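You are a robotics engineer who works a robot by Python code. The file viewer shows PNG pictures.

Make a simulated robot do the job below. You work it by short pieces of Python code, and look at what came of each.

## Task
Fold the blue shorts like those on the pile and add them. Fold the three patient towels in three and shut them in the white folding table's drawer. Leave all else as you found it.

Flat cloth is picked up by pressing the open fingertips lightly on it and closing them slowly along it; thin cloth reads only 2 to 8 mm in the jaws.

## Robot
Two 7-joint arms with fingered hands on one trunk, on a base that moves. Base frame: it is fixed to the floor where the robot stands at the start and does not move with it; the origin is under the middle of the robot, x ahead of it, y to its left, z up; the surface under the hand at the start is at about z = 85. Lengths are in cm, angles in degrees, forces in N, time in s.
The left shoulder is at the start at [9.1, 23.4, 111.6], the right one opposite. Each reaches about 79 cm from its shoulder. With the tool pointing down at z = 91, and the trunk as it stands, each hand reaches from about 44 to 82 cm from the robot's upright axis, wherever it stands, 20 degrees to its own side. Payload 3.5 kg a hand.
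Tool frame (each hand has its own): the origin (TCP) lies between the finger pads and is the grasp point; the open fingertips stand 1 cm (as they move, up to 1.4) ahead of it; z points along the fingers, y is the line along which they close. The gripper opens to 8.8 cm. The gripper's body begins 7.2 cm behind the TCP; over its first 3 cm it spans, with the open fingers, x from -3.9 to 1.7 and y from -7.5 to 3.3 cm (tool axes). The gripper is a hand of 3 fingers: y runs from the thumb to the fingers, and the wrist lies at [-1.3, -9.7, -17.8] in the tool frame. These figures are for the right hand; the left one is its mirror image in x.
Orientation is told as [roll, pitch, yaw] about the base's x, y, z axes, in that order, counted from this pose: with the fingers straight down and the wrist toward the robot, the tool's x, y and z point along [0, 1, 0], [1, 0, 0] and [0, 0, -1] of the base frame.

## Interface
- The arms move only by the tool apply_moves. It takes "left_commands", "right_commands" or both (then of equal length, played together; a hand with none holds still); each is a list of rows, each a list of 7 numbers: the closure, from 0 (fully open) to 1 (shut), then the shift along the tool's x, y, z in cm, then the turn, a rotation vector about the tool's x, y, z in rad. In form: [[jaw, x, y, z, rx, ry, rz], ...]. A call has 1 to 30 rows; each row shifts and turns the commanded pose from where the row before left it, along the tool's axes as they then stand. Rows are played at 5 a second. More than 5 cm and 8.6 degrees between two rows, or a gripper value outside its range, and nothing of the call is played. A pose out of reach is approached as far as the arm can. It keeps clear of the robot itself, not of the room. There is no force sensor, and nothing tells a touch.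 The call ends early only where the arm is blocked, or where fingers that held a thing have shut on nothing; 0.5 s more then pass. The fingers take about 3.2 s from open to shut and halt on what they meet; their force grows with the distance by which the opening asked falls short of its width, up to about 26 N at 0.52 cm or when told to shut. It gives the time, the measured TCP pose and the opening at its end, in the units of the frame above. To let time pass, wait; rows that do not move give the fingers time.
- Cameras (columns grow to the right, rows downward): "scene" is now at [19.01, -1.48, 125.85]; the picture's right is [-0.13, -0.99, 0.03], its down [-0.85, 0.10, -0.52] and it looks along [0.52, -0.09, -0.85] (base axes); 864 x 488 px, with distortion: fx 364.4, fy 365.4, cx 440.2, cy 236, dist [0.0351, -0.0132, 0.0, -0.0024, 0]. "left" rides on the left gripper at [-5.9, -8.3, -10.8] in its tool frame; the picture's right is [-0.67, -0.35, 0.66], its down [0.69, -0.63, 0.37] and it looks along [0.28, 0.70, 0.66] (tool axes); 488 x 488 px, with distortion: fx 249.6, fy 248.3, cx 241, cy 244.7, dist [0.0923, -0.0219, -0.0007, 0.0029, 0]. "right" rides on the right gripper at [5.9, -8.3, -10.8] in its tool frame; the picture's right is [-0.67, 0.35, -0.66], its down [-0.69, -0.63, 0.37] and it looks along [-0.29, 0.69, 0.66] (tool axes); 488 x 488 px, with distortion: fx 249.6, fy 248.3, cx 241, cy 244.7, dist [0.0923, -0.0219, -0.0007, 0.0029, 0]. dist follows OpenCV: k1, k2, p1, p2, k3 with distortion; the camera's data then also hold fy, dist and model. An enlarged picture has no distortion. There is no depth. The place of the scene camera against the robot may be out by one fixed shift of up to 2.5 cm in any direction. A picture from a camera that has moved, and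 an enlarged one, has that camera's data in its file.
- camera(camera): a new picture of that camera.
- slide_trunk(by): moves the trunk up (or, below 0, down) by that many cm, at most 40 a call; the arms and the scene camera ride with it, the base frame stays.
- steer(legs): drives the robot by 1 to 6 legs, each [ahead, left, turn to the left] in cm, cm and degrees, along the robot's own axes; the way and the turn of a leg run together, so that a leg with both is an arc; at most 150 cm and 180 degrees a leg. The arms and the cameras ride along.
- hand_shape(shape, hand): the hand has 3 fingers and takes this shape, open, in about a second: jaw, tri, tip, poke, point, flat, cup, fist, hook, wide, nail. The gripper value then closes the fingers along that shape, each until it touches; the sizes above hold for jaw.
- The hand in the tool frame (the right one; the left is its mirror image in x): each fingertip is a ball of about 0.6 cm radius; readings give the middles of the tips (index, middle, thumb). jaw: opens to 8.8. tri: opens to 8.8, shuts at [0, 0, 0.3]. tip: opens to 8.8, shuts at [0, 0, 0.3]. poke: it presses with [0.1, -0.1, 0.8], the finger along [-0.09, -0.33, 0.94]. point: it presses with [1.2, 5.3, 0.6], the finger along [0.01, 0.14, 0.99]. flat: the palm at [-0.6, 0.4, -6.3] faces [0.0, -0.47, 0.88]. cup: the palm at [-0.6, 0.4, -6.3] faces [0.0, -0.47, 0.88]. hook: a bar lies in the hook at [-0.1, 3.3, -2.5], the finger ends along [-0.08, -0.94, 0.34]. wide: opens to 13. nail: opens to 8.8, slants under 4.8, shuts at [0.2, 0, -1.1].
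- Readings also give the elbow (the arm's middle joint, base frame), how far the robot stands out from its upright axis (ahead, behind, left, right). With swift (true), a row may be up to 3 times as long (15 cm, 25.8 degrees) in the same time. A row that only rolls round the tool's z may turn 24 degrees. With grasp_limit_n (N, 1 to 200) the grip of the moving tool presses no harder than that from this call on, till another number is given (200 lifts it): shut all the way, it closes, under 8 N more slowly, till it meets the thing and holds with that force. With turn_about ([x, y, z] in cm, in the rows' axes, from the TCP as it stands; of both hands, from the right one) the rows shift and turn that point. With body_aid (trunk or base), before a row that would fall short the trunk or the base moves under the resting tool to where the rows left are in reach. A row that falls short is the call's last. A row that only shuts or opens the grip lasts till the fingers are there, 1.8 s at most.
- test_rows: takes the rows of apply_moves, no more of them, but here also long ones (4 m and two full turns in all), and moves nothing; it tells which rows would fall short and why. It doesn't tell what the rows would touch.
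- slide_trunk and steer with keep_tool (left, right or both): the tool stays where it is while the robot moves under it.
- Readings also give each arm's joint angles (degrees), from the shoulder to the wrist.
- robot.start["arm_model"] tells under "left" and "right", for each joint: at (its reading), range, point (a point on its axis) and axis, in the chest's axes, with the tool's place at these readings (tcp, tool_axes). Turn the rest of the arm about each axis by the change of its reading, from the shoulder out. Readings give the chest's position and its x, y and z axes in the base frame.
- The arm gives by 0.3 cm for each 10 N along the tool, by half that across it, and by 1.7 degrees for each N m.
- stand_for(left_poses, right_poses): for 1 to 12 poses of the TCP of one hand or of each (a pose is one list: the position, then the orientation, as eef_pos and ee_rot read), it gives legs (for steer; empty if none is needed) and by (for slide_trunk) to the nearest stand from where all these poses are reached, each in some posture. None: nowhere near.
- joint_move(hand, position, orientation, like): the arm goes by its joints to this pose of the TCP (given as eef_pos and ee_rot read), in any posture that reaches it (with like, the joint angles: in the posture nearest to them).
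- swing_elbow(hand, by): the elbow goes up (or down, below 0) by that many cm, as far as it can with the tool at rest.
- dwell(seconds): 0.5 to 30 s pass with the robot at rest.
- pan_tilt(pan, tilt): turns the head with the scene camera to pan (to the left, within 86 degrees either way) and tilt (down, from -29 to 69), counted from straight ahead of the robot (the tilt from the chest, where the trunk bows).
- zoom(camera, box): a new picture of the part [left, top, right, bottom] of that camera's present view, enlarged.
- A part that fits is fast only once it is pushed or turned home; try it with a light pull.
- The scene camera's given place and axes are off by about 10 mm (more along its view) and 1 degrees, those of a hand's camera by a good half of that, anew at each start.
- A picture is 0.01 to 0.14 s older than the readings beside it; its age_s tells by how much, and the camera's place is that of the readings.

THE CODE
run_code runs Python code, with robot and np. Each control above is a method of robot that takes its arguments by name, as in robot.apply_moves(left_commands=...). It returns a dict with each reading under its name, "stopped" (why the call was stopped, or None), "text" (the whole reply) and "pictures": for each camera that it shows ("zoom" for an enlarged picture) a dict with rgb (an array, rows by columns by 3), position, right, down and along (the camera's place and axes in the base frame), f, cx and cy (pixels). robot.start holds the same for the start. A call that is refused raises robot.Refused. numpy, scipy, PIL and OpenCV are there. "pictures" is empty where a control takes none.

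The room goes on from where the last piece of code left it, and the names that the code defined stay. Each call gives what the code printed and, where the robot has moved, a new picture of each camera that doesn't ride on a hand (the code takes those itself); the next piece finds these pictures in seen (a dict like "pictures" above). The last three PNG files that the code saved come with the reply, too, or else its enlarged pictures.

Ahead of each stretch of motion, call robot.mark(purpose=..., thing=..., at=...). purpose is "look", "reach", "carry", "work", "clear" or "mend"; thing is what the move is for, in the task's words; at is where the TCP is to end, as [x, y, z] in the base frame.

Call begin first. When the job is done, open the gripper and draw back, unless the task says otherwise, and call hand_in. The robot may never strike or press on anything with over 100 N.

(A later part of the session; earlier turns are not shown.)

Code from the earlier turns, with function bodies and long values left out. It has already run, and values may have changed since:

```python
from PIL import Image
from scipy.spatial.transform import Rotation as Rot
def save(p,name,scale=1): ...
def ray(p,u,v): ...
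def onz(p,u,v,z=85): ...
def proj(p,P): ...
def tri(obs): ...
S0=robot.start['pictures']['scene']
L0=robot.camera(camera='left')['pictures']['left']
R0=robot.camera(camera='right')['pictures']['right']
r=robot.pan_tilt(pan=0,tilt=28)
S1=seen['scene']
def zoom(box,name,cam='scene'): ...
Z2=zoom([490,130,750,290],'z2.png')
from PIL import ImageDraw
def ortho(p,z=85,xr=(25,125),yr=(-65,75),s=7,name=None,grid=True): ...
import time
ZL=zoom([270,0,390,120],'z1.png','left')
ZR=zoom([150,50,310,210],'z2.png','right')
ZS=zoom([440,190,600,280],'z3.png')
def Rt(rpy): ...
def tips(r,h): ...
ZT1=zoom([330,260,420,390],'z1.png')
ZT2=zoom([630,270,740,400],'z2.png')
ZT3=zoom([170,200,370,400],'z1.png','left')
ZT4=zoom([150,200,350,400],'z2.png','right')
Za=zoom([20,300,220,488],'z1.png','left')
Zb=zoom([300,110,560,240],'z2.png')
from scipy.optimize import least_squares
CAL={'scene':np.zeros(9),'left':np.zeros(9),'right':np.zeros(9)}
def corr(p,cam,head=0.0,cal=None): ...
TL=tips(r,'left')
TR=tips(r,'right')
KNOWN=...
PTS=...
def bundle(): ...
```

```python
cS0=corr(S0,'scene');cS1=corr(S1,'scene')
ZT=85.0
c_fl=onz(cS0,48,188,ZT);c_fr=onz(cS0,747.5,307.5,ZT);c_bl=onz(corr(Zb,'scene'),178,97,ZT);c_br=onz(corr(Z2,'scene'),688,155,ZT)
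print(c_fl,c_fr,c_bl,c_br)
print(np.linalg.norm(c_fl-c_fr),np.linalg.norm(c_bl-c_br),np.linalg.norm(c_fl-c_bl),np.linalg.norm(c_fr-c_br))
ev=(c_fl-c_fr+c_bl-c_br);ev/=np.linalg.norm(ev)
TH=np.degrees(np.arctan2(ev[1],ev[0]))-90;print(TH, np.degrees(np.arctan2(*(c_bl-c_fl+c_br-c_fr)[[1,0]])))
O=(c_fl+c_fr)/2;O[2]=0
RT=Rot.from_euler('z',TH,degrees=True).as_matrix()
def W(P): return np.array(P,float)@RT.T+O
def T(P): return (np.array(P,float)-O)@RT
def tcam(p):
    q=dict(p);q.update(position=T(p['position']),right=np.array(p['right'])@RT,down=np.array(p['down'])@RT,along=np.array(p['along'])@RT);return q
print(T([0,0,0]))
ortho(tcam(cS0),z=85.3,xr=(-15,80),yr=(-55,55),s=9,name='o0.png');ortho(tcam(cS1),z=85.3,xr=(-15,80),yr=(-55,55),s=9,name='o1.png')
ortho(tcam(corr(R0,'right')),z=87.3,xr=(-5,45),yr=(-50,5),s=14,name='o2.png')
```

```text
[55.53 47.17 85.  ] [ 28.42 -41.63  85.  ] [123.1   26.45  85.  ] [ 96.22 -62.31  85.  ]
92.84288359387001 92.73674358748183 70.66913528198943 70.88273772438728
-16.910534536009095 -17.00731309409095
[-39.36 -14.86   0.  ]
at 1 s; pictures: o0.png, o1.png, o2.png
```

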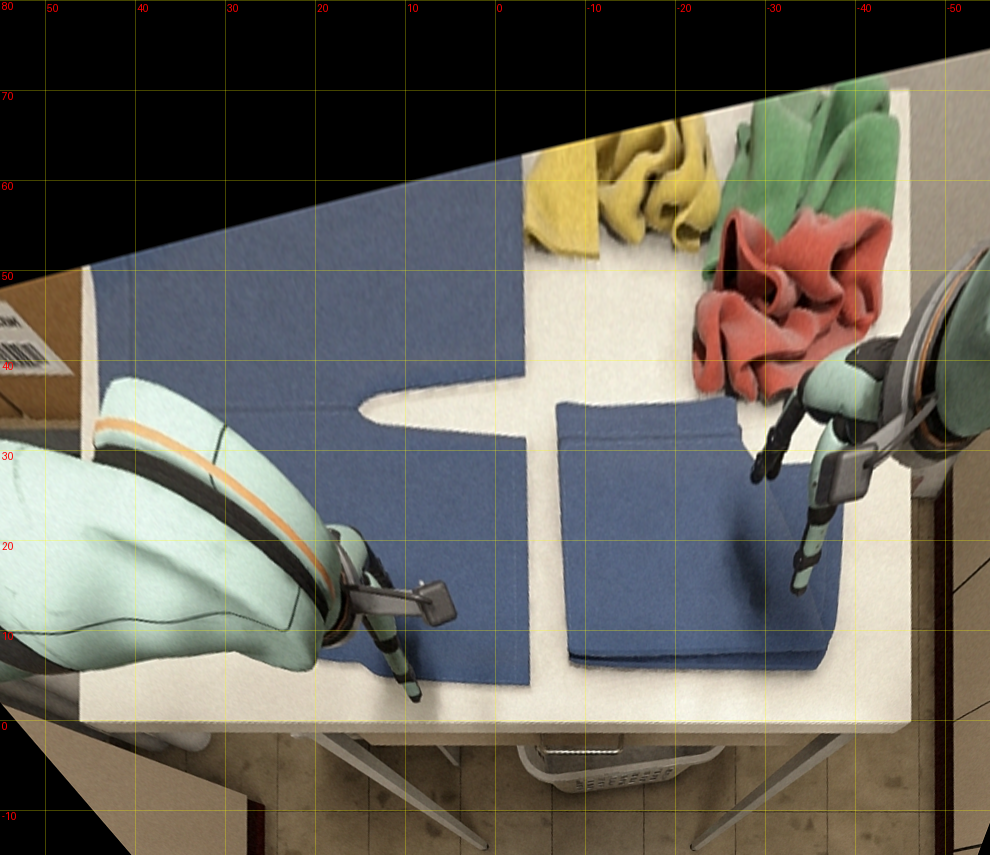

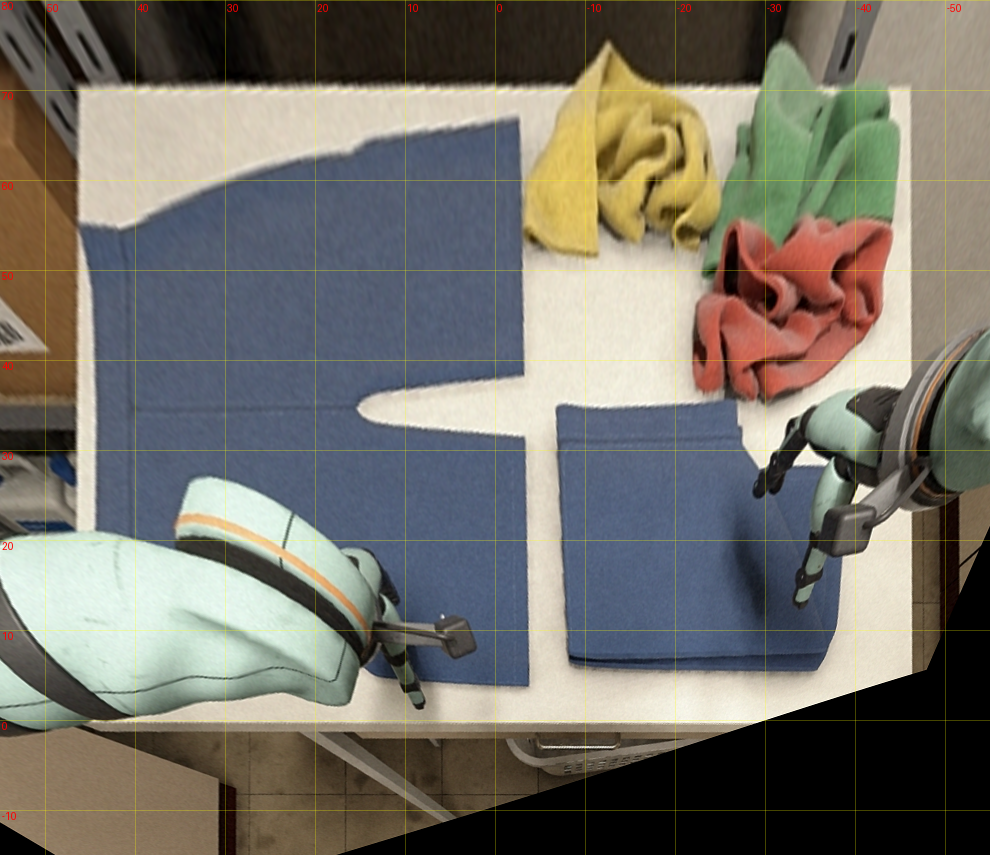

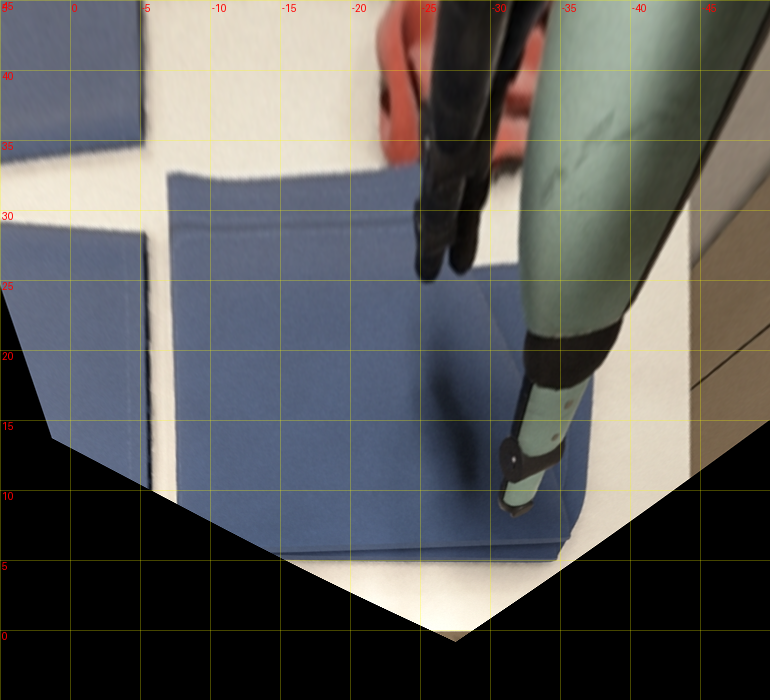

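```python
AM=robot.start['arm_model']
def fk(h,q,full=False):
    m=AM[h];R=np.eye(3);t=np.zeros(3);pts=[];axs=[]
    for i in range(7):
        a=np.array(m['axis'][i]);a/=np.linalg.norm(a);p=np.array(m['point'][i])
        pts.append(R@p+t);axs.append(R@a)
        Ri=Rot.from_rotvec(a*np.radians(q[i]-m['at'][i])).as_matrix()
        t=R@(p-Ri@p)+t;R=R@Ri
    P=R@np.array(m['tcp'])+t;Rm=R@np.array(m['tool_axes']).T
    return (P,Rm,np.array(pts),np.array(axs)) if full else (P,Rm)
def chest(r): return np.array(r['chest position']),np.array(r['chest axes']).T
cp,cR=chest(r)
for h in('left','right'):
    P,Rm,pts,axs=fk(h,r[h+'_joint angles'],True);print(cp+cR@P,r[h+'_eef_pos']);print(cR@Rm-Rt(r[h+'_ee_rot']));print(pts@cR.T+cp)
def pose(P,rpy):
    R=RT@Rot.from_euler('xyz',rpy,degrees=True).as_matrix()
    return list(np.round(W(P),2))+list(np.round(Rot.from_matrix(R).as_euler('xyz',degrees=True),2))
for nm,l,rr in [('far',[pose([53,41,86],[0,0,0])],[pose([65,1,86],[0,0,0])]),
  ('far tilt',[pose([53,41,86],[0,-20,0])],[pose([65,1,86],[0,-20,0])]),
  ('near',[pose([16,41,87],[0,-30,0])],[pose([5,1,87],[0,-30,0])]),
  ('both',[pose([53,41,86],[0,0,0]),pose([16,41,87],[0,0,0])],[pose([65,1,86],[0,0,0]),pose([5,1,87],[0,0,0])])]:
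    try:
        s=robot.stand_for(left_poses=[[float(x) for x in p] for p in l],right_poses=[[float(x) for x in p] for p in rr]);print(nm,s)
    except Exception as e: print(nm,e)
```

```text
[46.85  8.74 92.8 ] [47.12, 8.67, 92.5]
[[ 0. -0.  0.]
 [ 0. -0.  0.]
 [ 0.  0.  0.]]
[[  6.72  17.3  109.85]
 [  9.07  23.38 111.58]
 [ 16.37  28.56 112.78]
 [ 35.11  38.33 115.24]
 [ 37.71  29.22 113.82]
 [ 37.09  10.05 110.54]
 [ 40.42  10.04 106.16]]
[ 43.54 -25.57  96.49] [43.83, -25.62, 96.21]
[[ 0. -0.  0.]
 [-0. -0.  0.]
 [ 0.  0.  0.]]
[[  6.73 -17.3  109.85]
 [  5.92 -23.98 110.19]
 [  8.46 -30.98 115.31]
 [ 17.14 -46.56 126.91]
 [ 24.18 -41.   123.5 ]
 [ 33.81 -26.87 114.25]
 [ 37.13 -26.86 109.87]]
far {'stopped': None, 'text': 'legs: None\nby: None', 'legs': None, 'by': None, 'pictures': {}}
far tilt {'stopped': None, 'text': 'legs: None\nby: None', 'legs': None, 'by': None, 'pictures': {}}
near {'stopped': None, 'text': 'legs: [[7.5, 0.0, 0.0]]\nby: 0.0', 'legs': [[7.5, 0.0, 0.0]], 'by': 0.0, 'pictures': {}}
both {'stopped': None, 'text': 'legs: None\nby: None', 'legs': None, 'by': None, 'pictures': {}}
at 1 s; pictures: scene
```

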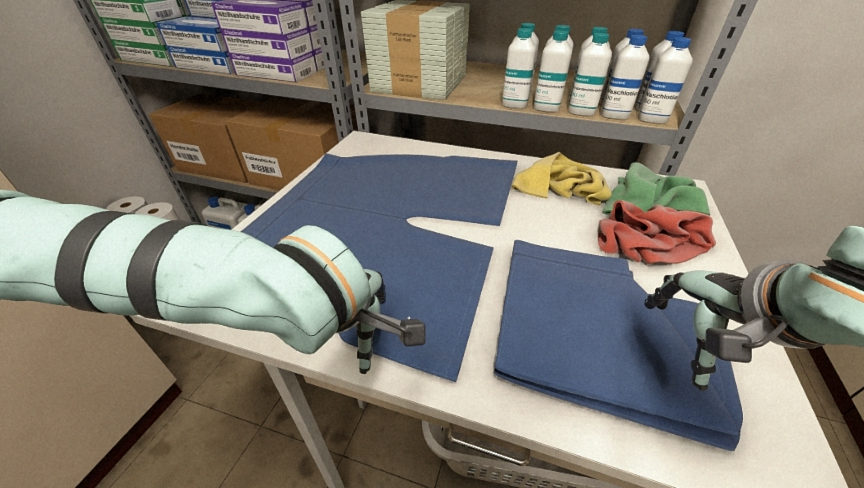

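```python
def ik(h,P,R,cp,cR,q0,iters=80,wq=None,margin=3):
    rg=np.array(AM[h]['range']);q=np.array(q0,float)
    Pt=cR.T@(np.array(P)-cp);Rtg=cR.T@R
    for it in range(iters):
        p,Rm,pts,axs=fk(h,q,True)
        e=np.r_[Pt-p,20*Rot.from_matrix(Rtg@Rm.T).as_rotvec()]
        if np.linalg.norm(e)<0.03: break
        J=np.vstack([np.cross(axs,p-pts).T,20*axs.T])
        act=np.ones(7,bool)
        for k in range(3):
            Ja=J*act
            dq=np.degrees(Ja.T@np.linalg.solve(Ja@Ja.T+4*np.eye(6),e))
            bad=((q+dq<rg[:,0]+margin)&(dq<0)|(q+dq>rg[:,1]-margin)&(dq>0))&act&((q<rg[:,0]+margin+.5)|(q>rg[:,1]-margin-.5))
            if not bad.any():break
            act&=~bad
        m=np.abs(dq).max()
        if m>15:dq*=15/m
        q=np.clip(q+dq,rg[:,0]+margin,rg[:,1]-margin)
    return q,np.linalg.norm(e)
qr=r['right_joint angles'];ql=r['left_joint angles']
for pit in(0,-15,-30,-45,20):
  for y in (-10,-23):
    q=qr;ok=[]
    for x in range(44,105,2):
        q2,e=ik('right',[x,y,86],Rt([0,pit,0]),cp,cR,q)
        if e<.2: ok.append(x);q=q2
    q=qr
    for x in range(42,14,-2):
        q2,e=ik('right',[x,y,86],Rt([0,pit,0]),cp,cR,q)
        if e<.2: ok.append(x);q=q2
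    print(pit,y,min(ok),max(ok),Rt([0,pit,0])[:,2])
for x in (70,80,85,90,100,110,120):
    s=robot.stand_for(right_poses=[[x,-23,86,0,0,0]]);print(x,s['legs'],s['by'])
```

```text
Traceback (most recent call last):
  File "code13", line 32, in <module>
    print(pit,y,min(ok),max(ok),Rt([0,pit,0])[:,2])
                ~~~^^^^
ValueError: min() iterable argument is empty
at 1 s; pictures: none, as the robot has not moved
```

```python
def rod(a,t):
    K=np.array([[0,-a[2],a[1]],[a[2],0,-a[0]],[-a[1],a[0],0]]);return np.eye(3)+np.sin(t)*K+(1-np.cos(t))*K@K
MM={h:dict(a=np.array(AM[h]['axis'])/np.linalg.norm(AM[h]['axis'],axis=1)[:,None],p=np.array(AM[h]['point']),at=np.array(AM[h]['at']),tcp=np.array(AM[h]['tcp']),ta=np.array(AM[h]['tool_axes']).T,rg=np.array(AM[h]['range'])) for h in AM}
def fkb(h,Q):
    m=MM[h];N=len(Q);R=np.tile(np.eye(3),(N,1,1));t=np.zeros((N,3));pts=[];axs=[]
    for i in range(7):
        a=m['a'][i];p=m['p'][i]
        pts.append(R@p+t);axs.append(R@a)
        th=np.radians(Q[:,i]-m['at'][i])[:,None,None]
        K=np.array([[0,-a[2],a[1]],[a[2],0,-a[0]],[-a[1],a[0],0]])
        Ri=np.eye(3)+np.sin(th)*K+(1-np.cos(th))*(K@K)
        t=np.einsum('nij,nj->ni',R,p-Ri@p)+t;R=R@Ri
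    return R@m['tcp']+t,R@m['ta'],np.stack(pts,1),np.stack(axs,1)
def ikb(h,P,R,cp,cR,Q0,iters=60,margin=3):
    rg=MM[h]['rg'];Q=np.array(Q0,float).copy();N=len(Q)
    Pt=(np.array(P,float)-cp)@cR;Rtg=cR.T@R
    for it in range(iters):
        p,Rm,pts,axs=fkb(h,Q)
        e=np.c_[Pt-p,20*Rot.from_matrix(Rtg@Rm.transpose(0,2,1)).as_rotvec()]
        J=np.concatenate([np.cross(axs,p[:,None]-pts),20*axs],2).transpose(0,2,1)
        act=np.ones((N,7))
        for k in range(2):
            Ja=J*act[:,None,:]
            dq=np.degrees(np.einsum('nji,nj->ni',Ja,np.linalg.solve(Ja@Ja.transpose(0,2,1)+3*np.eye(6),e[...,None])[...,0]))
            act*=~(((Q<rg[:,0]+margin+.2)&(dq<0))|((Q>rg[:,1]-margin-.2)&(dq>0)))
        dq*=np.minimum(1,15/(np.abs(dq).max(1)+1e-9))[:,None]
        Q=np.clip(Q+dq,rg[:,0]+margin,rg[:,1]-margin)
    return Q,np.linalg.norm(e,axis=1),pts@cR.T+cp
rng=np.random.default_rng(0)
def seeds(h,n=24):
    rg=MM[h]['rg'];return np.vstack([MM[h]['at'],MM['left']['at'],MM['right']['at'],rg[:,0]+rng.random((n,7))*(rg[:,1]-rg[:,0])])
t0=time.time()
for pit in(20,0,-15,-30,-45,-60,-80):
  for y in (-5,-23):
    xs=np.arange(16,104,2);S=seeds('right',16)
    P=np.repeat(np.c_[xs,np.full(len(xs),y),np.full(len(xs),86)],len(S),0)
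    Q,e,_=ikb('right',P,Rt([0,pit,0]),cp,cR,np.tile(S,(len(xs),1)))
    ok=xs[(e.reshape(len(xs),-1)<.2).any(1)]
    print(pit,y,(ok.min(),ok.max()) if len(ok) else None,Rt([0,pit,0])[:,2])
print(time.time()-t0)
for x in (70,80,85,90,100,110,120):
    s=robot.stand_for(right_poses=[[x,-23,86,0,0,0]]);print(x,s['legs'],s['by'])
```

```text
20 -5 (np.int64(30), np.int64(68)) [-0.34  0.   -0.94]
20 -23 (np.int64(34), np.int64(70)) [-0.34  0.   -0.94]
0 -5 (np.int64(34), np.int64(74)) [ 0.  0. -1.]
0 -23 (np.int64(40), np.int64(76)) [ 0.  0. -1.]
-15 -5 (np.int64(36), np.int64(78)) [ 0.26  0.   -0.97]
-15 -23 (np.int64(46), np.int64(80)) [ 0.26  0.   -0.97]
-30 -5 (np.int64(34), np.int64(80)) [ 0.5   0.   -0.87]
-30 -23 (np.int64(46), np.int64(82)) [ 0.5   0.   -0.87]
-45 -5 (np.int64(16), np.int64(80)) [ 0.71  0.   -0.71]
-45 -23 (np.int64(44), np.int64(84)) [ 0.71  0.   -0.71]
-60 -5 (np.int64(16), np.int64(80)) [ 0.87  0.   -0.5 ]
-60 -23 (np.int64(16), np.int64(82)) [ 0.87  0.   -0.5 ]
-80 -5 (np.int64(16), np.int64(74)) [ 0.98  0.   -0.17]
-80 -23 (np.int64(16), np.int64(78)) [ 0.98  0.   -0.17]
4.141721725463867
70 [[7.5, 0.0, 0.0]] 0.0
80 [[15.0, 0.0, 0.0]] -10.0
85 [[22.5, 0.0, 0.0]] 0.0
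90 [[22.5, 7.5, 0.0], [0.0, 0.0, 15.0]] 0.0
100 [[22.5, 0.0, 0.0], [0.0, 0.0, 60.0]] 0.0
110 [[67.5, -82.5, 0.0], [0.0, 0.0, 90.0]] -10.0
120 [[67.5, -82.5, 0.0], [0.0, 0.0, 90.0]] -10.0
at 1 s; pictures: scene
```

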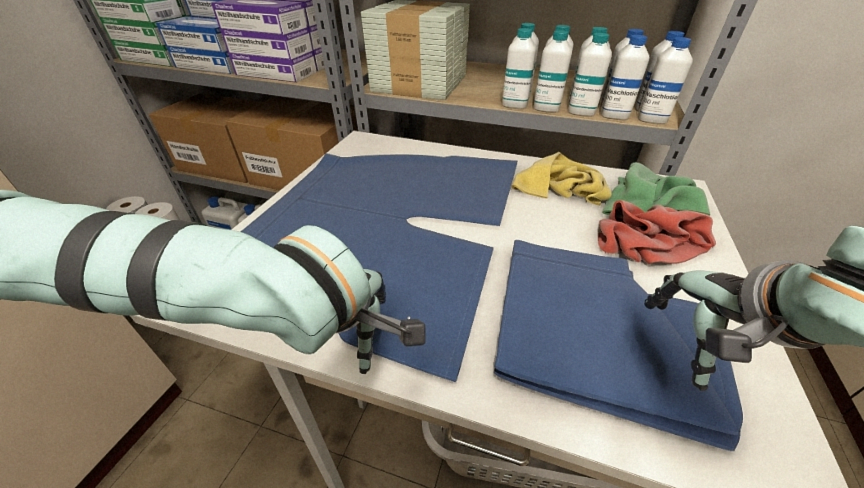

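```python
def rowsto(P0,R0,P1,R1,j,n=1):
    rv=Rot.from_matrix(R0.T@R1).as_rotvec();out=[];P=np.array(P0,float);R=R0
    for i in range(1,n+1):
        Pn=P0+(np.array(P1)-P0)*i/n;Rn=R0@Rot.from_rotvec(rv*i/n).as_matrix()
        out.append([float(j)]+[float(x) for x in R.T@(Pn-P)]+[float(x) for x in Rot.from_matrix(R.T@Rn).as_rotvec()]);P,R=Pn,Rn
    return out
P0=np.array(r['right_eef_pos']);R0_=Rt(r['right_ee_rot'])
for x in (74,78,82,86,90,96):
    t=robot.test_rows(right_commands=rowsto(P0,R0_,[x,-23,86],Rt([0,0,0]),0,2));print(x,t['text'])
```

```text
74 right hand would fall short: row 1, 2 (row 1: joint 1, 2 at its end (1 is at the shoulder); short by 1.1 cm and 0.0 degrees; another posture of the arm reaches the last pose; with body_aid the robot looks for a place from which the rows are in reach)
right fingertips at the last pose, as now bent (base frame): [[78.8, -22.4, 86.0], [78.9, -23.8, 85.9], [68.9, -22.9, 86.1]]
78 right hand would fall short: row 1, 2 (row 1: joint 1, 2 at its end (1 is at the shoulder); short by 2.9 cm and 0.0 degrees; the last pose is in reach with the trunk moved by -10.0 cm; with body_aid the robot looks for a place from which the rows are in reach)
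right fingertips at the last pose, as now bent (base frame): [[82.8, -22.5, 86.0], [82.9, -23.9, 85.9], [72.9, -22.9, 86.1]]
82 right hand would fall short: row 1, 2 (row 1: joint 1, 2 at its end (1 is at the shoulder); short by 4.7 cm and 0.0 degrees; the last pose is in reach with the trunk moved by -10.0 cm; with body_aid the robot looks for a place from which the rows are in reach)
right fingertips at the last pose, as now bent (base frame): [[86.8, -22.5, 86.0], [86.9, -23.9, 85.9], [76.9, -22.9, 86.1]]
86 right hand would fall short: row 1, 2 (row 1: joint 1, 2 at its end (1 is at the shoulder); short by 6.5 cm and 0.0 degrees; no clear posture reaches the last pose from here; it does with the base 10.0 cm ahead and 0.0 to the left and the trunk moved by -15.0; with body_aid the robot looks for a place from which the rows are in reach)
right fingertips at the last pose, as now bent (base frame): [[90.8, -22.5, 86.0], [90.9, -23.9, 85.9], [80.9, -23.0, 86.1]]
90 right hand would fall short: row 1, 2 (row 1: joint 1, 2 at its end (1 is at the shoulder); short by 8.3 cm and 0.0 degrees; no clear posture reaches the last pose from here; it does with the base 10.0 cm ahead and 0.0 to the left and the trunk moved by -15.0; with body_aid the robot looks for a place from which the rows are in reach)
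right fingertips at the last pose, as now bent (base frame): [[94.8, -22.5, 86.0], [94.9, -23.9, 85.9], [84.9, -23.0, 86.1]]
96 right hand would fall short: row 1, 2 (row 1: joint 1, 2 at its end (1 is at the shoulder); short by 11.1 cm and 0.0 degrees; no clear posture reaches the last pose from here; it does with the base 20.0 cm ahead and 0.0 to the left and the trunk moved by -15.0; with body_aid the robot looks for a place from which the rows are in reach)
right fingertips at the last pose, as now bent (base frame): [[100.8, -22.5, 86.1], [100.9, -23.9, 86.0], [90.9, -23.0, 86.1]]
at 1 s; pictures: scene
```

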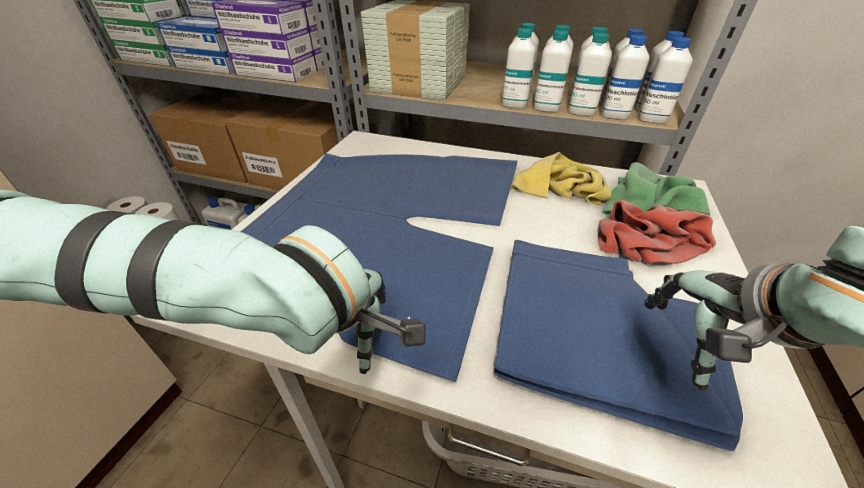

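```python
robot.mark(purpose='look',thing="the table's edge, its drawer and the room in front of the trunk",at=[47.1,8.7,92.5])
r=robot.pan_tilt(pan=0,tilt=66)
S2=r['pictures']['scene'] if 'scene' in r['pictures'] else robot.camera(camera='scene')['pictures']['scene']
print(S2['position'],S2['along'])
Zd=zoom([230,40,690,260],'z1.png')
```

```text
[ 15.5   -0.06 123.49] [ 0.22  0.   -0.98]
at 3 s; pictures: scene, z1.png
```

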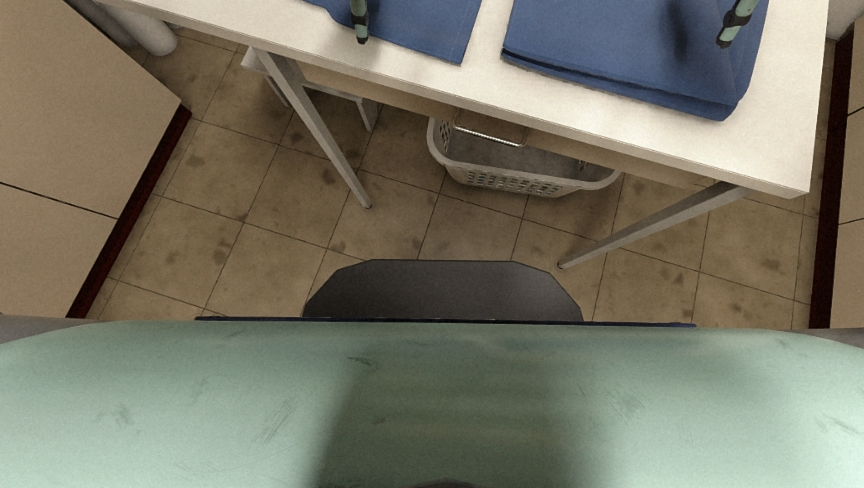

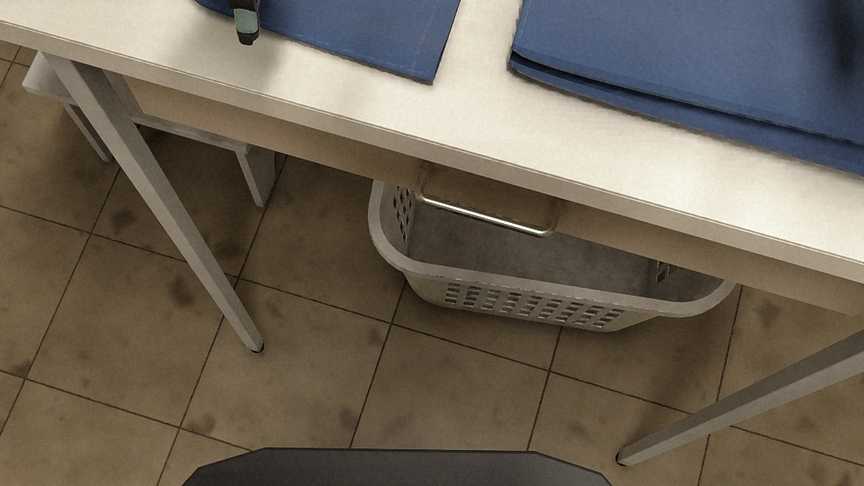

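```python
cS2=corr(S2,'scene');cZd=corr(Zd,'scene')
print('legs',T(onz(cZd,256,350,0)),T(onz(cZd,623,462,0)),onz(cZd,256,350,0),onz(cZd,623,462,0))
print('step',T(onz(cZd,262,207,0)),T(onz(cZd,108,163,0)))
print('basket',[T(onz(cZd,u,v,z)) for u,v,z in[(430,305,0),(620,333,0),(400,265,25),(690,318,25)]])
for z in (0,15,25,35): print('base',z,[onz(cS2,u,v,z) for u,v in[(372,260),(512,262),(338,270),(549,273),(303,318),(583,320)]])
print(tri([(cS2,372,260),(cS0,340,438)]),tri([(cS2,512,262),(cS0,491,418)]))
for z in (115,105,95,85,75): print('chest',z,onz(cS2,440,318,z))
print('handle',[T(tri([(cS2,*a),(cS1,*b)])[0]) for a,b in[((455,126),(451,440)),((524,145),(522,465))]])
for z in (80,77,74,70): print(z,T(onz(cZd,420,200,z)),T(onz(cZd,550,237,z)),'front low edge',T(onz(cZd,143,116,z)),T(onz(cZd,857,316,z)))
for dz in(0,-5,-10,-15,-18):
    xs=np.arange(16,104,1.);S=seeds('right',10)
    P=np.repeat(np.c_[xs,np.full(len(xs),-23),np.full(len(xs),86)],len(S),0)
    Q,e,_=ikb('right',P,Rt([0,0,0]),cp+[0,0,dz],cR,np.tile(S,(len(xs),1)))
    ok=xs[(e.reshape(len(xs),-1)<.2).any(1)];print(dz,ok.min(),ok.max())
```

```text
legs [ 2.62 25.7   0.  ] [  2.79 -45.07   0.  ] [51.96 26.6   0.  ] [ 31.53 -41.17   0.  ]
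step [30.65 34.68  0.  ] [30.42 67.43  0.  ]
basket [array([21.07, -2.91,  0.  ]), array([ 26.54, -38.8 ,   0.  ]), array([16.52,  1.86, 25.  ]), array([ 21.57, -42.76,  25.  ])]
base 0 [array([33.03, 24.02,  0.  ]), array([ 32.88, -24.34,   0.  ]), array([29.46, 35.44,  0.  ]), array([ 29.24, -36.87,   0.  ]), array([13.43, 45.76,  0.  ]), array([ 13.79, -47.27,   0.  ])]
base 15 [array([30.75, 21.14, 15.  ]), array([ 30.61, -21.41,  15.  ]), array([27.61, 31.19, 15.  ]), array([ 27.42, -32.44,  15.  ]), array([13.5 , 40.27, 15.  ]), array([ 13.82, -41.59,  15.  ])]
base 25 [array([29.23, 19.23, 25.  ]), array([ 29.1 , -19.45,  25.  ]), array([26.37, 28.36, 25.  ]), array([ 26.2 , -29.48,  25.  ]), array([13.55, 36.61, 25.  ]), array([ 13.84, -37.8 ,  25.  ])]
base 35 [array([27.7 , 17.31, 35.  ]), array([ 27.59, -17.5 ,  35.  ]), array([25.14, 25.52, 35.  ]), array([ 24.98, -26.52,  35.  ]), array([13.6 , 32.95, 35.  ]), array([ 13.86, -34.01,  35.  ])]
(array([20.22,  7.69, 83.99]), [np.float64(0.21927018787171557), np.float64(0.21927018787171415)]) (array([20.17, -8.11, 83.82]), [np.float64(0.1520809875784395), np.float64(0.15208098757844452)])
chest 115 [ 14.01   0.08 115.  ]
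chest 105 [ 13.99   0.1  105.  ]
chest 95 [13.97  0.12 95.  ]
chest 85 [13.96  0.14 85.  ]
chest 75 [13.94  0.16 75.  ]
handle [array([-0.28, -4.62, 77.88]), array([ -0.77, -14.27,  78.97])]
80 [-1.7  -4.94 80.  ] [ -1.68 -14.48  80.  ] front low edge [-1.37 16.41 80.  ] [ -1.01 -35.96  80.  ]
77 [-0.08 -4.55 77.  ] [ -0.06 -14.73  77.  ] front low edge [ 0.27 18.22 77.  ] [  0.65 -37.65  77.  ]
74 [ 1.54 -4.16 74.  ] [  1.57 -14.98  74.  ] front low edge [ 1.91 20.03 74.  ] [  2.32 -39.34  74.  ]
70 [ 3.7  -3.65 70.  ] [  3.73 -15.31  70.  ] front low edge [ 4.1  22.45 70.  ] [  4.54 -41.58  70.  ]
0 40.0 77.0
-5 40.0 77.0
-10 40.0 77.0
-15 39.0 77.0
-18 38.0 77.0
at 3 s; pictures: none, as the robot has not moved
```

```python
save({'rgb':S0['rgb'][330:488,250:620]},'z1.png',3)
save({'rgb':S2['rgb'][180:338,280:650]},'z2.png',3)
```

```text
at 3 s; pictures: z1.png, z2.png
```

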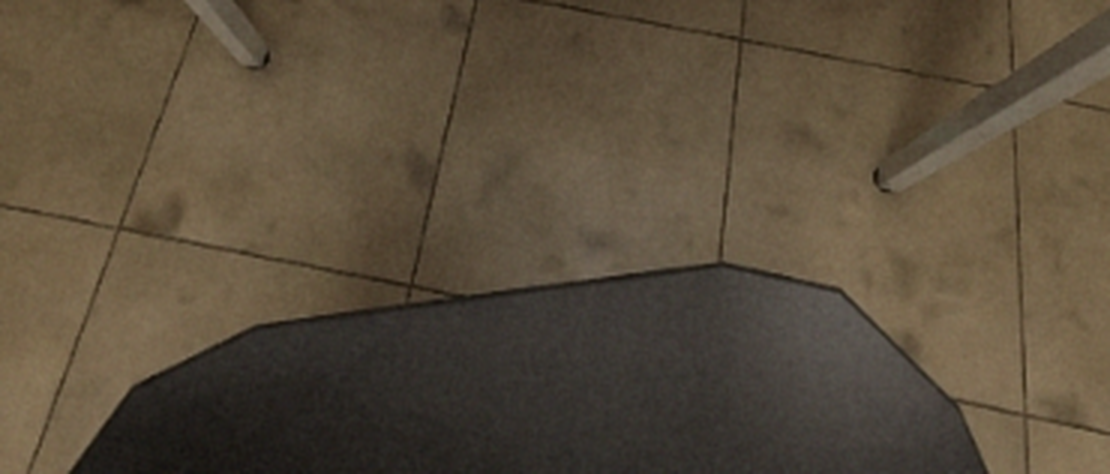

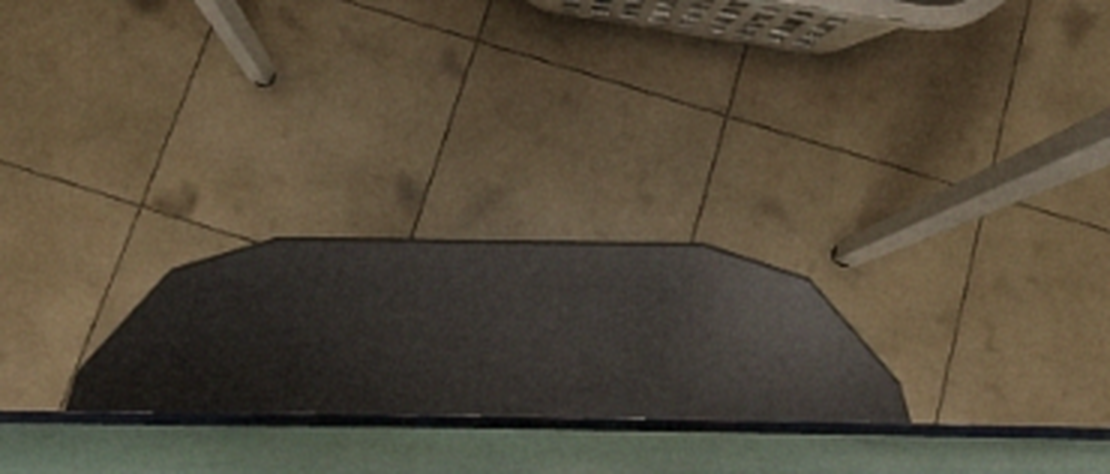

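```python
def a0(u,v): return (cS0,250+(u-1)/3,330+(v-1)/3)
def a2(u,v): return (cS2,280+(u-1)/3,180+(v-1)/3)
for nm,p,q in [('tile1',(119,229),(141,205)),('tile2',(741,40),(728,116)),('tile3',(1012,91),(990,197)),('leg',(262,65),(266,83)),('legR',(880,183),(838,258)),
 ('c1',(259,326),(276,238)),('c2',(722,263),(701,243)),('c3',(135,386),(174,269)),('c4',(839,289),(809,278)),('c5',(957,404),(900,384))]:
    print(nm,tri([a0(*p),a2(*q)]))
```

```text
tile1 (array([35.33, 36.96,  9.51]), [np.float64(0.08456815157689203), np.float64(0.0845681515768933)])
tile2 (array([ 46.97, -27.14,   5.63]), [np.float64(0.05336858714444475), np.float64(0.05336858714445815)])
tile3 (array([ 38.89, -57.17,   2.04]), [np.float64(0.2911043939640654), np.float64(0.29110439396407334)])
leg (array([51.5 , 25.95,  1.31]), [np.float64(0.08754177751149976), np.float64(0.08754177751149221)])
legR (array([ 31.06, -38.66,   5.37]), [np.float64(0.03937630045929698), np.float64(0.0393763004593085)])
c1 (array([20.12,  7.6 , 85.5 ]), [np.float64(0.058246499989204406), np.float64(0.05824649998919825)])
c2 (array([20.11, -7.87, 85.42]), [np.float64(0.07167365908086791), np.float64(0.07167365908087057)])
c3 (array([18.9 , 11.12, 86.13]), [np.float64(0.03709260747279671), np.float64(0.03709260747279928)])
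c4 (array([ 18.87, -11.65,  85.57]), [np.float64(0.04745235036185783), np.float64(0.04745235036186315)])
c5 (array([ 15.22, -14.94,  84.69]), [np.float64(0.025982964816984106), np.float64(0.02598296481699096)])
at 3 s; pictures: none, as the robot has not moved
```

```python
def sols(h,P,R,cp,cR,n=60):
    S=seeds(h,n);Q,e,pts=ikb(h,np.tile(P,(len(S),1)),R,cp,cR,S,iters=80)
    o=np.where(e<.15)[0];o=o[np.argsort(Q[o,0])]
    rg=MM[h]['rg']
    for i in o: print(np.round(Q[i]).astype(int),'elbow',np.round(pts[i,3]),'margin',int(np.minimum(Q[i]-rg[:,0],rg[:,1]-Q[i]).min()))
for P in ([72,-20,90],[52,-20,90]):
    print(P);sols('right',np.array(P),Rt([0,0,0]),cp,cR,40)
```

```text
[72, -20, 90]
[ 69  13   8  60  34 -97  36] elbow [ 36. -24.  97.] margin 35
[ 71   6  21  61  22 -97  28] elbow [ 36. -21.  97.] margin 28
[ 73   2  29  61 138  96 145] elbow [ 36. -19.  97.] margin 24
[ 74   0  34  61 134  95 143] elbow [ 36. -18.  98.] margin 22
[ 74  35 -35  61  65 -85  54] elbow [ 36. -33. 102.] margin 57
[ 74  -1  35  61 133  95 143] elbow [ 36. -18.  98.] margin 22
[ 74  -1  35  61  10 -94  19] elbow [ 36. -18.  98.] margin 21
[ 75  35 -36  61  65 -84  54] elbow [ 36. -33. 102.] margin 58
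[ 75  -2  38  61   7 -94  18] elbow [ 36. -17.  98.] margin 20
[ 77  -4  44  61 127  92 139] elbow [ 36. -16.  99.] margin 18
[ 78  -5  45  61   1 -92  13] elbow [ 36. -16.  99.] margin 18
[ 88  46 -71  61  83 -67  60] elbow [ 37. -35. 109.] margin 59
[ 89  46 -73  61  84 -66  60] elbow [ 37. -35. 110.] margin 59
[  90   46  -75   61 -131   65 -155] elbow [ 37. -35. 110.] margin 16
[  92   46  -79   61 -127   63 -154] elbow [ 37. -35. 111.] margin 18
[ 95  47 -85  61  89 -60  61] elbow [ 37. -35. 112.] margin 59
[ 107   45 -111   61 -101   45 -145] elbow [ 37. -32. 117.] margin 27
[108 -11 112  61 -51 -63 -20] elbow [ 36. -10. 110.] margin 12
[108 -11 112  61 -51 -63 -21] elbow [ 36. -10. 110.] margin 12
[109 -10 116  61 -54 -61 -22] elbow [ 36. -10. 111.] margin 12
[ 110   44 -116   61  -96   42 -144] elbow [ 38. -32. 118.] margin 27
[ 116   40 -132   61  -78   33 -145] elbow [ 38. -29. 120.] margin 15
[ 119   37 -141   61  130  -28   46] elbow [ 38. -28. 121.] margin 5
[120  -2 144  61 -80 -44 -30] elbow [ 37. -12. 117.] margin 3
[ 120   35 -144   61  134  -26   43] elbow [ 38. -27. 121.] margin 3
[52, -20, 90]
[  41   19   -3  120   69 -142   77] elbow [ 26. -31.  86.] margin 22
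[ 42  32 -12 120 155 134 165] elbow [ 26. -36.  89.] margin 6
[  43   -8   14  120   44 -143   48] elbow [ 25. -18.  85.] margin 15
[  45  -13   18  120   36 -140   39] elbow [ 24. -15.  86.] margin 9
[  47  -19   24  120   28 -135   30] elbow [ 24. -12.  87.] margin 4
[ 48 -20  25 120 107 134 108] elbow [ 24. -12.  88.] margin 3
[  50   51  -28  121   77 -115   92] elbow [ 27. -43.  97.] margin 23
[  65   66  -51  121 -161   96 -141] elbow [ 28. -46. 106.] margin 3
[  78   72  -68  122 -153   85 -129] elbow [ 29. -46. 111.] margin 10
[ 85  73 -77 122  75 -80 101] elbow [ 29. -46. 113.] margin 22
[ 100   74  -95  122 -147   71 -115] elbow [ 29. -45. 118.] margin 17
[ 136   58 -143  121 -142   41  -79] elbow [ 30. -36. 129.] margin 3
[ 137   58 -144  121   59  -41  122] elbow [ 30. -36. 129.] margin 3
[ 137   58 -144  121 -142   41  -79] elbow [ 30. -36. 129.] margin 3
[ 137   58 -144  121   59  -41  123] elbow [ 30. -36. 130.] margin 3
at 3 s; pictures: none, as the robot has not moved
```

```python
qr=np.array(r['right_joint angles'])
tgt=np.array([58,-18,104.])
Q,e,pts=ikb('right',tgt[None],Rt([0,0,0]),cp,cR,np.array([[90,55,-65,100,80,-85,90.]]));print(Q,e)
qs=qr+(Q[0]-qr)*np.linspace(0,1,11)[:,None]
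p,Rm,pts,_=fkb('right',qs)
for i in range(11): print(cp+cR@p[i],(cR@Rm[i])[:,2],'cam',cp+cR@(p[i]+Rm[i]@[5.9,-8.3,-10.8]),'elbow',cp+cR@pts[i,3])
```

```text
[[ 96.2   66.16 -63.5  103.86  98.67 -95.92  89.92]] [0.]
[ 43.54 -25.57  96.49] [ 0.  0. -1.] cam [ 35.22 -19.68 107.29] elbow [ 17.14 -46.56 126.91]
[ 44.51 -22.73 100.54] [ 0.03  0.56 -0.83] cam [ 38.66 -21.61 114.13] elbow [ 14.21 -48.59 125.75]
[ 47.22 -21.07 107.7 ] [ 0.22  0.91 -0.34] cam [ 41.96 -26.97 120.27] elbow [ 12.3  -50.42 123.55]
[ 50.7  -22.91 115.88] [0.46 0.85 0.26] cam [ 44.44 -34.41 122.88] elbow [ 11.65 -51.88 120.7 ]
[ 54.28 -28.07 121.77] [0.66 0.4  0.64] cam [ 46.29 -40.55 120.91] elbow [ 12.37 -52.81 117.67]
[ 57.87 -33.86 123.08] [ 0.79 -0.14  0.59] cam [ 47.91 -42.38 116.11] elbow [ 14.4  -53.06 114.93]
[ 61.3  -36.97 119.99] [ 0.86 -0.48  0.19] cam [ 49.27 -39.27 111.61] elbow [ 17.5  -52.53 112.93]
[ 63.78 -35.68 114.59] [ 0.8  -0.5  -0.32] cam [ 50.08 -32.92 109.6 ] elbow [ 21.29 -51.17 112.  ]
[ 64.24 -30.62 109.3 ] [ 0.61 -0.32 -0.73] cam [ 50.33 -25.53 110.27] elbow [ 25.29 -48.97 112.35]
[ 62.15 -23.97 105.61] [ 0.31 -0.11 -0.94] cam [ 50.18 -18.44 112.44] elbow [ 29.02 -46.01 114.02]
[ 58. -18. 104.] [-0.  0. -1.] cam [ 49.7 -12.1 114.8] elbow [ 31.98 -42.41 116.91]
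at 3 s; pictures: none, as the robot has not moved
```

```python
LAST=r
CMD={};JAW={'left':0.,'right':0.}
def sync(rr,hands=('left','right')):
    global LAST
    LAST=rr
    for h in hands: CMD[h]=(np.array(rr[h+'_eef_pos'],float),Rt(rr[h+'_ee_rot']))
def rpyT(R): 
    base=np.array([[0,1,0],[1,0,0],[0,0,-1.]]).T
    return Rot.from_matrix(RT.T@R@base.T).as_euler('xyz',degrees=True)
def RW(rpy): return RT@Rt(rpy)
def show(rr=None):
    rr=rr or LAST
    print('t',rr['time'],'stopped',rr['stopped'])
    for h in('left','right'):
        print(h,'T',T(rr[h+'_eef_pos']),rpyT(Rt(rr[h+'_ee_rot'])),'open',rr[h+'_opening'],'q',np.round(rr[h+'_joint angles']).astype(int),'err',(np.array(rr[h+'_eef_pos'])-CMD[h][0])@RT,'elb',T(rr[h+'_elbow']))
    x=rr['robot x, y, heading'];print('base T',T([x[0],x[1],0])[:2],round(x[2]-TH,1),'chest',rr['chest position'],np.round(np.degrees(np.arcsin(-rr['chest axes'][0][2])),1),'trunk',rr['trunk travel left (down, up)'],'out',rr['stands out'],'head',rr['head pan, tilt'])
def mark(p,t,at): robot.mark(purpose=p,thing=t,at=[float(round(x,1)) for x in W(at)])
def shot(cam='scene'):
    p=robot.camera(camera=cam)['pictures'][cam]
    return tcam(corr(p,cam,LAST['robot x, y, heading'][2]))
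def zshot(box,name=None,cam='scene'):
    p=robot.zoom(camera=cam,box=[int(b) for b in box])['pictures']['zoom']
    if name: save(p,name)
    return tcam(corr(p,cam,LAST['robot x, y, heading'][2]))
sync(r)
robot.mark(purpose='reach',thing='far edge of the blue shorts',at=[60,-14,100])
r=robot.joint_move(hand='right',position=[60,-14,100],orientation=[0,0,0],like=[92,60,-65,100,92,-90,88]);sync(r);show()
r=robot.slide_trunk(by=-12,keep_tool='both');sync(r);show()
S3=shot()
```

```text
t 7.2 stopped None
left T [ 3.17  7.15 92.47] [-0.1   0.   16.81] open 8.77 q [  98   56  -81  128   86 -100  128] err [0. 0. 0.] elb [-16.92  31.99 115.2 ]
right T [ 22.12 -10.83 100.03] [-0.1  -0.1  16.91] open 8.77 q [ 95  58 -66 100  92 -94  93] err [0. 0. 0.] elb [  5.11 -42.52 115.1 ]
base T [-39.25 -14.74] 16.6 chest [3.23, -0.01, 110.52] 11.3 trunk [-18.4, 27.0] out [66.0, 23.0, 45.0, 46.0] head [0.1, 66.0]
t 9.7 stopped None
left T [ 3.1   7.15 92.53] [-0.1   0.   16.81] open 8.77 q [ 130   66  -72  133  120 -113  133] err [0. 0. 0.] elb [-14.67  33.2  110.1 ]
right T [ 22.04 -10.84 100.11] [-0.1  -0.2  16.91] open 8.77 q [ 123   66  -62  103  118 -115  101] err [0. 0. 0.] elb [  8.69 -41.54 107.8 ]
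base T [-39.26 -14.75] 16.6 chest [9.15, -0.01, 96.58] 23.0 trunk [-6.4, 39.0] out [66.0, 24.0, 45.0, 46.0] head [0.1, 66.0]
at 10 s; pictures: scene
```

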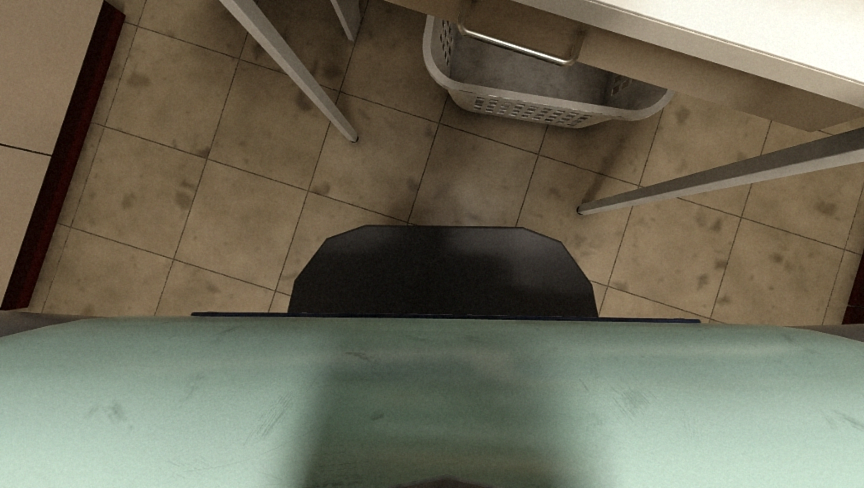

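```python
Ze=zshot([400,0,864,150],'z1.png')
print(S3['position'],W(S3['position']))
for z in(72,): print('hip',W(onz(S3,445,226,z)),W(onz(S3,368,226,z)),W(onz(S3,520,228,z)))
for z in(100,90,85): print('chest',W(onz(S3,445,315,z)))
cp,cR=chest(r)
for h,y in(('right',-23),):
  for y in(-10,-17,-23,-30):
    xs=np.arange(16,104,1.);S=seeds('right',10)
    P=np.repeat(np.c_[xs,np.full(len(xs),y),np.full(len(xs),86)],len(S),0)
    Q,e,_=ikb('right',P,Rt([0,0,0]),cp,cR,np.tile(S,(len(xs),1)))
    ok=xs[(e.reshape(len(xs),-1)<.2).any(1)];print(y,ok.min(),ok.max())
```

```text
[-17.67  -8.15 108.24] [ 22.7    0.12 108.24]
hip [24.15 -0.22 72.  ] [24.07  7.43 72.  ] [24.04 -7.67 72.  ]
chest [ 21.03   0.02 100.  ]
chest [19.01 -0.1  90.  ]
chest [17.99 -0.16 85.  ]
-10 46.0 82.0
-17 45.0 83.0
-23 45.0 83.0
-30 44.0 83.0
at 10 s; pictures: z1.png
```

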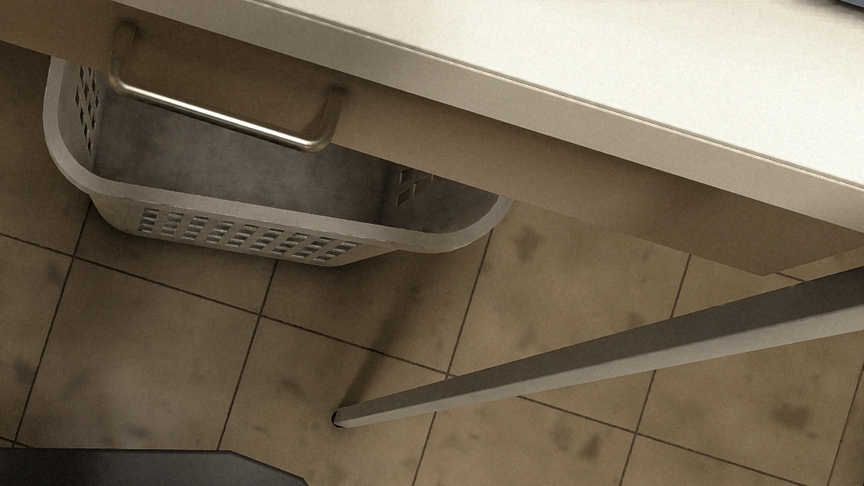

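```python
tZd=tcam(cZd)
print('corner',tri([(Ze,765,275),(tZd,857,316)]))
print('handle L',tri([(Ze,120,88),(tZd,420,199)]),'R',tri([(Ze,318,147),(tZd,548,236)]))
print('foot L',tri([(Ze,128,27),(tZd,427,166)]),'R',tri([(Ze,337,92),(tZd,556,203)]))
print('leg foot',tri([(Ze,337,419),(tZd,623,462)]))
print('table edge',onz(Ze,220,0,85),onz(Ze,864,180,85))
for z in (83,82.5,82,81): print(z,onz(Ze,500,115,z))
# chest pose as function of trunk -> best stand
def reachmax(h,y,cp,cR,R=Rt([0,0,0]),z=86):
    xs=np.arange(70,95,.5)
    P=np.c_[xs,np.full(len(xs),y),np.full(len(xs),z)]
    Q,e,_=ikb(h,P,R,cp,cR,np.tile([110,40,-70,50,90,-70,60],(len(xs),1)),margin=1)
    return xs[e<.15].max(),Q[e<.15][-1]
for yaw in(-60,-30,0,30,60,90): print(yaw,reachmax('right',-23,cp,cR,Rt([0,0,yaw])))
for pit in(-10,-20,-30): print(pit,reachmax('right',-23,cp,cR,Rt([0,pit,0])))
```

```text
corner (array([  5.17, -42.19,  68.93]), [np.float64(0.03266814342018068), np.float64(0.0326681434201815)])
handle L (array([-0.06, -4.57, 77.  ]), [np.float64(0.06538676850262153), np.float64(0.06538676850262318)]) R (array([  2.36, -14.9 ,  72.73]), [np.float64(0.06176648531816598), np.float64(0.061766485318163665)])
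foot L (array([ 4.51, -3.8 , 74.18]), [np.float64(0.03715777373014308), np.float64(0.0371577737301424)]) R (array([  4.28, -14.63,  74.53]), [np.float64(0.01700892696685887), np.float64(0.017008926966852318)])
leg foot (array([  5.65, -48.48, -12.31]), [np.float64(0.03797581981149193), np.float64(0.037975819811494)])
table edge [-0.7  -7.87 85.  ] [ -0.04 -30.53  85.  ]
83 [ -0.23 -18.99  83.  ]
82.5 [  0.11 -19.21  82.5 ]
82 [  0.46 -19.42  82.  ]
81 [  1.15 -19.85  81.  ]
-60 (np.float64(79.0), array([ 118.63,   28.6 ,  -80.84,   21.84,   95.26, -105.88,  111.64]))
-30 (np.float64(82.5), array([116.65,  32.  , -75.21,  21.46,  89.51, -83.34,  72.18]))
0 (np.float64(83.5), array([115.2 ,  32.73, -65.32,  13.84,  97.55, -71.59,  26.64]))
30 (np.float64(81.5), array([113.71,  35.43, -55.37,  11.12, 113.07, -78.3 , -10.65]))
60 (np.float64(77.0), array([112.52,  38.05, -49.78,  11.08, 129.16, -98.18, -33.18]))
90 (np.float64(72.0), array([ 112.28,   38.61,  -48.82,   11.07,  145.74, -123.5 ,  -44.86]))
-10 (np.float64(86.5), array([112.36,  34.63, -65.35,  19.22,  89.66, -58.18,  26.98]))
-20 (np.float64(89.5), array([111.55,  30.34, -64.04,  11.18,  84.79, -42.3 ,  18.79]))
-30 (np.float64(91.5), array([108.83,  30.5 , -66.05,  13.02,  77.02, -28.06,  20.9 ]))
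at 10 s; pictures: none, as the robot has not moved
```

```python
def chest_at(u,v,hd,rr=None):
    rr=rr or LAST
    x=rr['robot x, y, heading'];cp,cR=chest(rr)
    R0b=Rot.from_euler('z',x[2],degrees=True).as_matrix();lp=R0b.T@(cp-[x[0],x[1],0]);lR=R0b.T@cR
    R1=Rot.from_euler('z',hd+TH,degrees=True).as_matrix()
    return W([u,v,0])+R1@lp,R1@lR
def slack(h,P,rpy,c):
    ds=np.arange(-8,10,.5);Ps=np.array([W(np.array(P)+[d,0,0]) for d in ds])
    Q,e,_=ikb(h,Ps,RW(rpy),*c,np.tile([110,40,-70,50,90,-70,60],(len(ds),1)),margin=1)
    return ds[e<.15].max() if (e<.15).any() else -9
for hd in(10,15,20,25):
  for v in(2,8,14):
    c=chest_at(-24,v,hd)
    print(hd,v,[(p,slack('left',[53,41,86],[0,p,10],c),slack('right',[64.5,1,86],[0,p,5],c)) for p in(0,-8)])
```

```text
10 2 [(0, np.float64(0.5), np.float64(-4.0)), (-8, np.float64(3.0), np.float64(-1.5))]
10 8 [(0, np.float64(1.5), np.float64(-2.5)), (-8, np.float64(4.0), np.float64(0.0))]
10 14 [(0, np.float64(2.0), np.float64(-1.5)), (-8, np.float64(4.5), np.float64(1.0))]
15 2 [(0, np.float64(-1.5), np.float64(-1.5)), (-8, np.float64(1.0), np.float64(1.0))]
15 8 [(0, np.float64(-0.5), np.float64(-0.5)), (-8, np.float64(2.0), np.float64(2.0))]
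15 14 [(0, np.float64(0.0), np.float64(0.0)), (-8, np.float64(2.5), np.float64(2.5))]
20 2 [(0, np.float64(-3.5), np.float64(0.5)), (-8, np.float64(-1.0), np.float64(3.0))]
20 8 [(0, np.float64(-3.0), np.float64(1.5)), (-8, np.float64(-0.5), np.float64(4.0))]
20 14 [(0, np.float64(-2.5), np.float64(2.0)), (-8, np.float64(0.0), np.float64(4.5))]
25 2 [(0, np.float64(-6.0), np.float64(2.0)), (-8, np.float64(-3.5), np.float64(4.5))]
25 8 [(0, np.float64(-5.0), np.float64(3.0)), (-8, np.float64(-2.5), np.float64(5.5))]
25 14 [(0, np.float64(-5.0), np.float64(3.0)), (-8, np.float64(-2.5), np.float64(5.5))]
at 10 s; pictures: none, as the robot has not moved
```

```python
def baseT(rr=None):
    x=(rr or LAST)['robot x, y, heading'];p=T([x[0],x[1],0]);return p[0],p[1],x[2]-TH
def drive(u,v,hd=None,**kw):
    u0,v0,h0=baseT()
    d=Rot.from_euler('z',-h0,degrees=True).apply([u-u0,v-v0,0])
    if hd is None or abs(hd-h0)<0.5: legs=[[float(d[0]),float(d[1]),0.]]
    else:
        th=np.radians(hd-h0);M=np.array([[np.sin(th),-(1-np.cos(th))],[1-np.cos(th),np.sin(th)]])/th
        a=np.linalg.solve(M,d[:2]);legs=[[float(a[0]),float(a[1]),float(hd-h0)]]
    rr=robot.steer(legs=legs,**kw);sync(rr);return rr
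mark('reach','far edge of the blue shorts',[37,14,100])
r=robot.pan_tilt(pan=-6,tilt=17);sync(r)
r=drive(-24.3,10);show()
S4=shot()
ortho(S4,z=85.4,xr=(-5,80),yr=(-55,55),s=9,name='o0.png')
```

```text
t 13.6 stopped None
left T [18.   31.82 92.45] [-0.1   0.1  16.61] open 8.77 q [ 130   66  -72  133  120 -113  133] err [0. 0. 0.] elb [  0.22  57.79 110.  ]
right T [36.87 13.78 99.94] [-0.1   0.   16.71] open 8.77 q [ 123   66  -62  103  118 -115  101] err [0. 0. 0.] elb [ 23.25 -16.94 107.8 ]
base T [-24.54  10.27] 16.6 chest [30.51, 19.4, 96.55] 23.1 trunk [-6.5, 39.0] out [66.0, 26.0, 45.0, 46.0] head [-5.9, 16.9]
at 14 s; pictures: scene, o0.png
```

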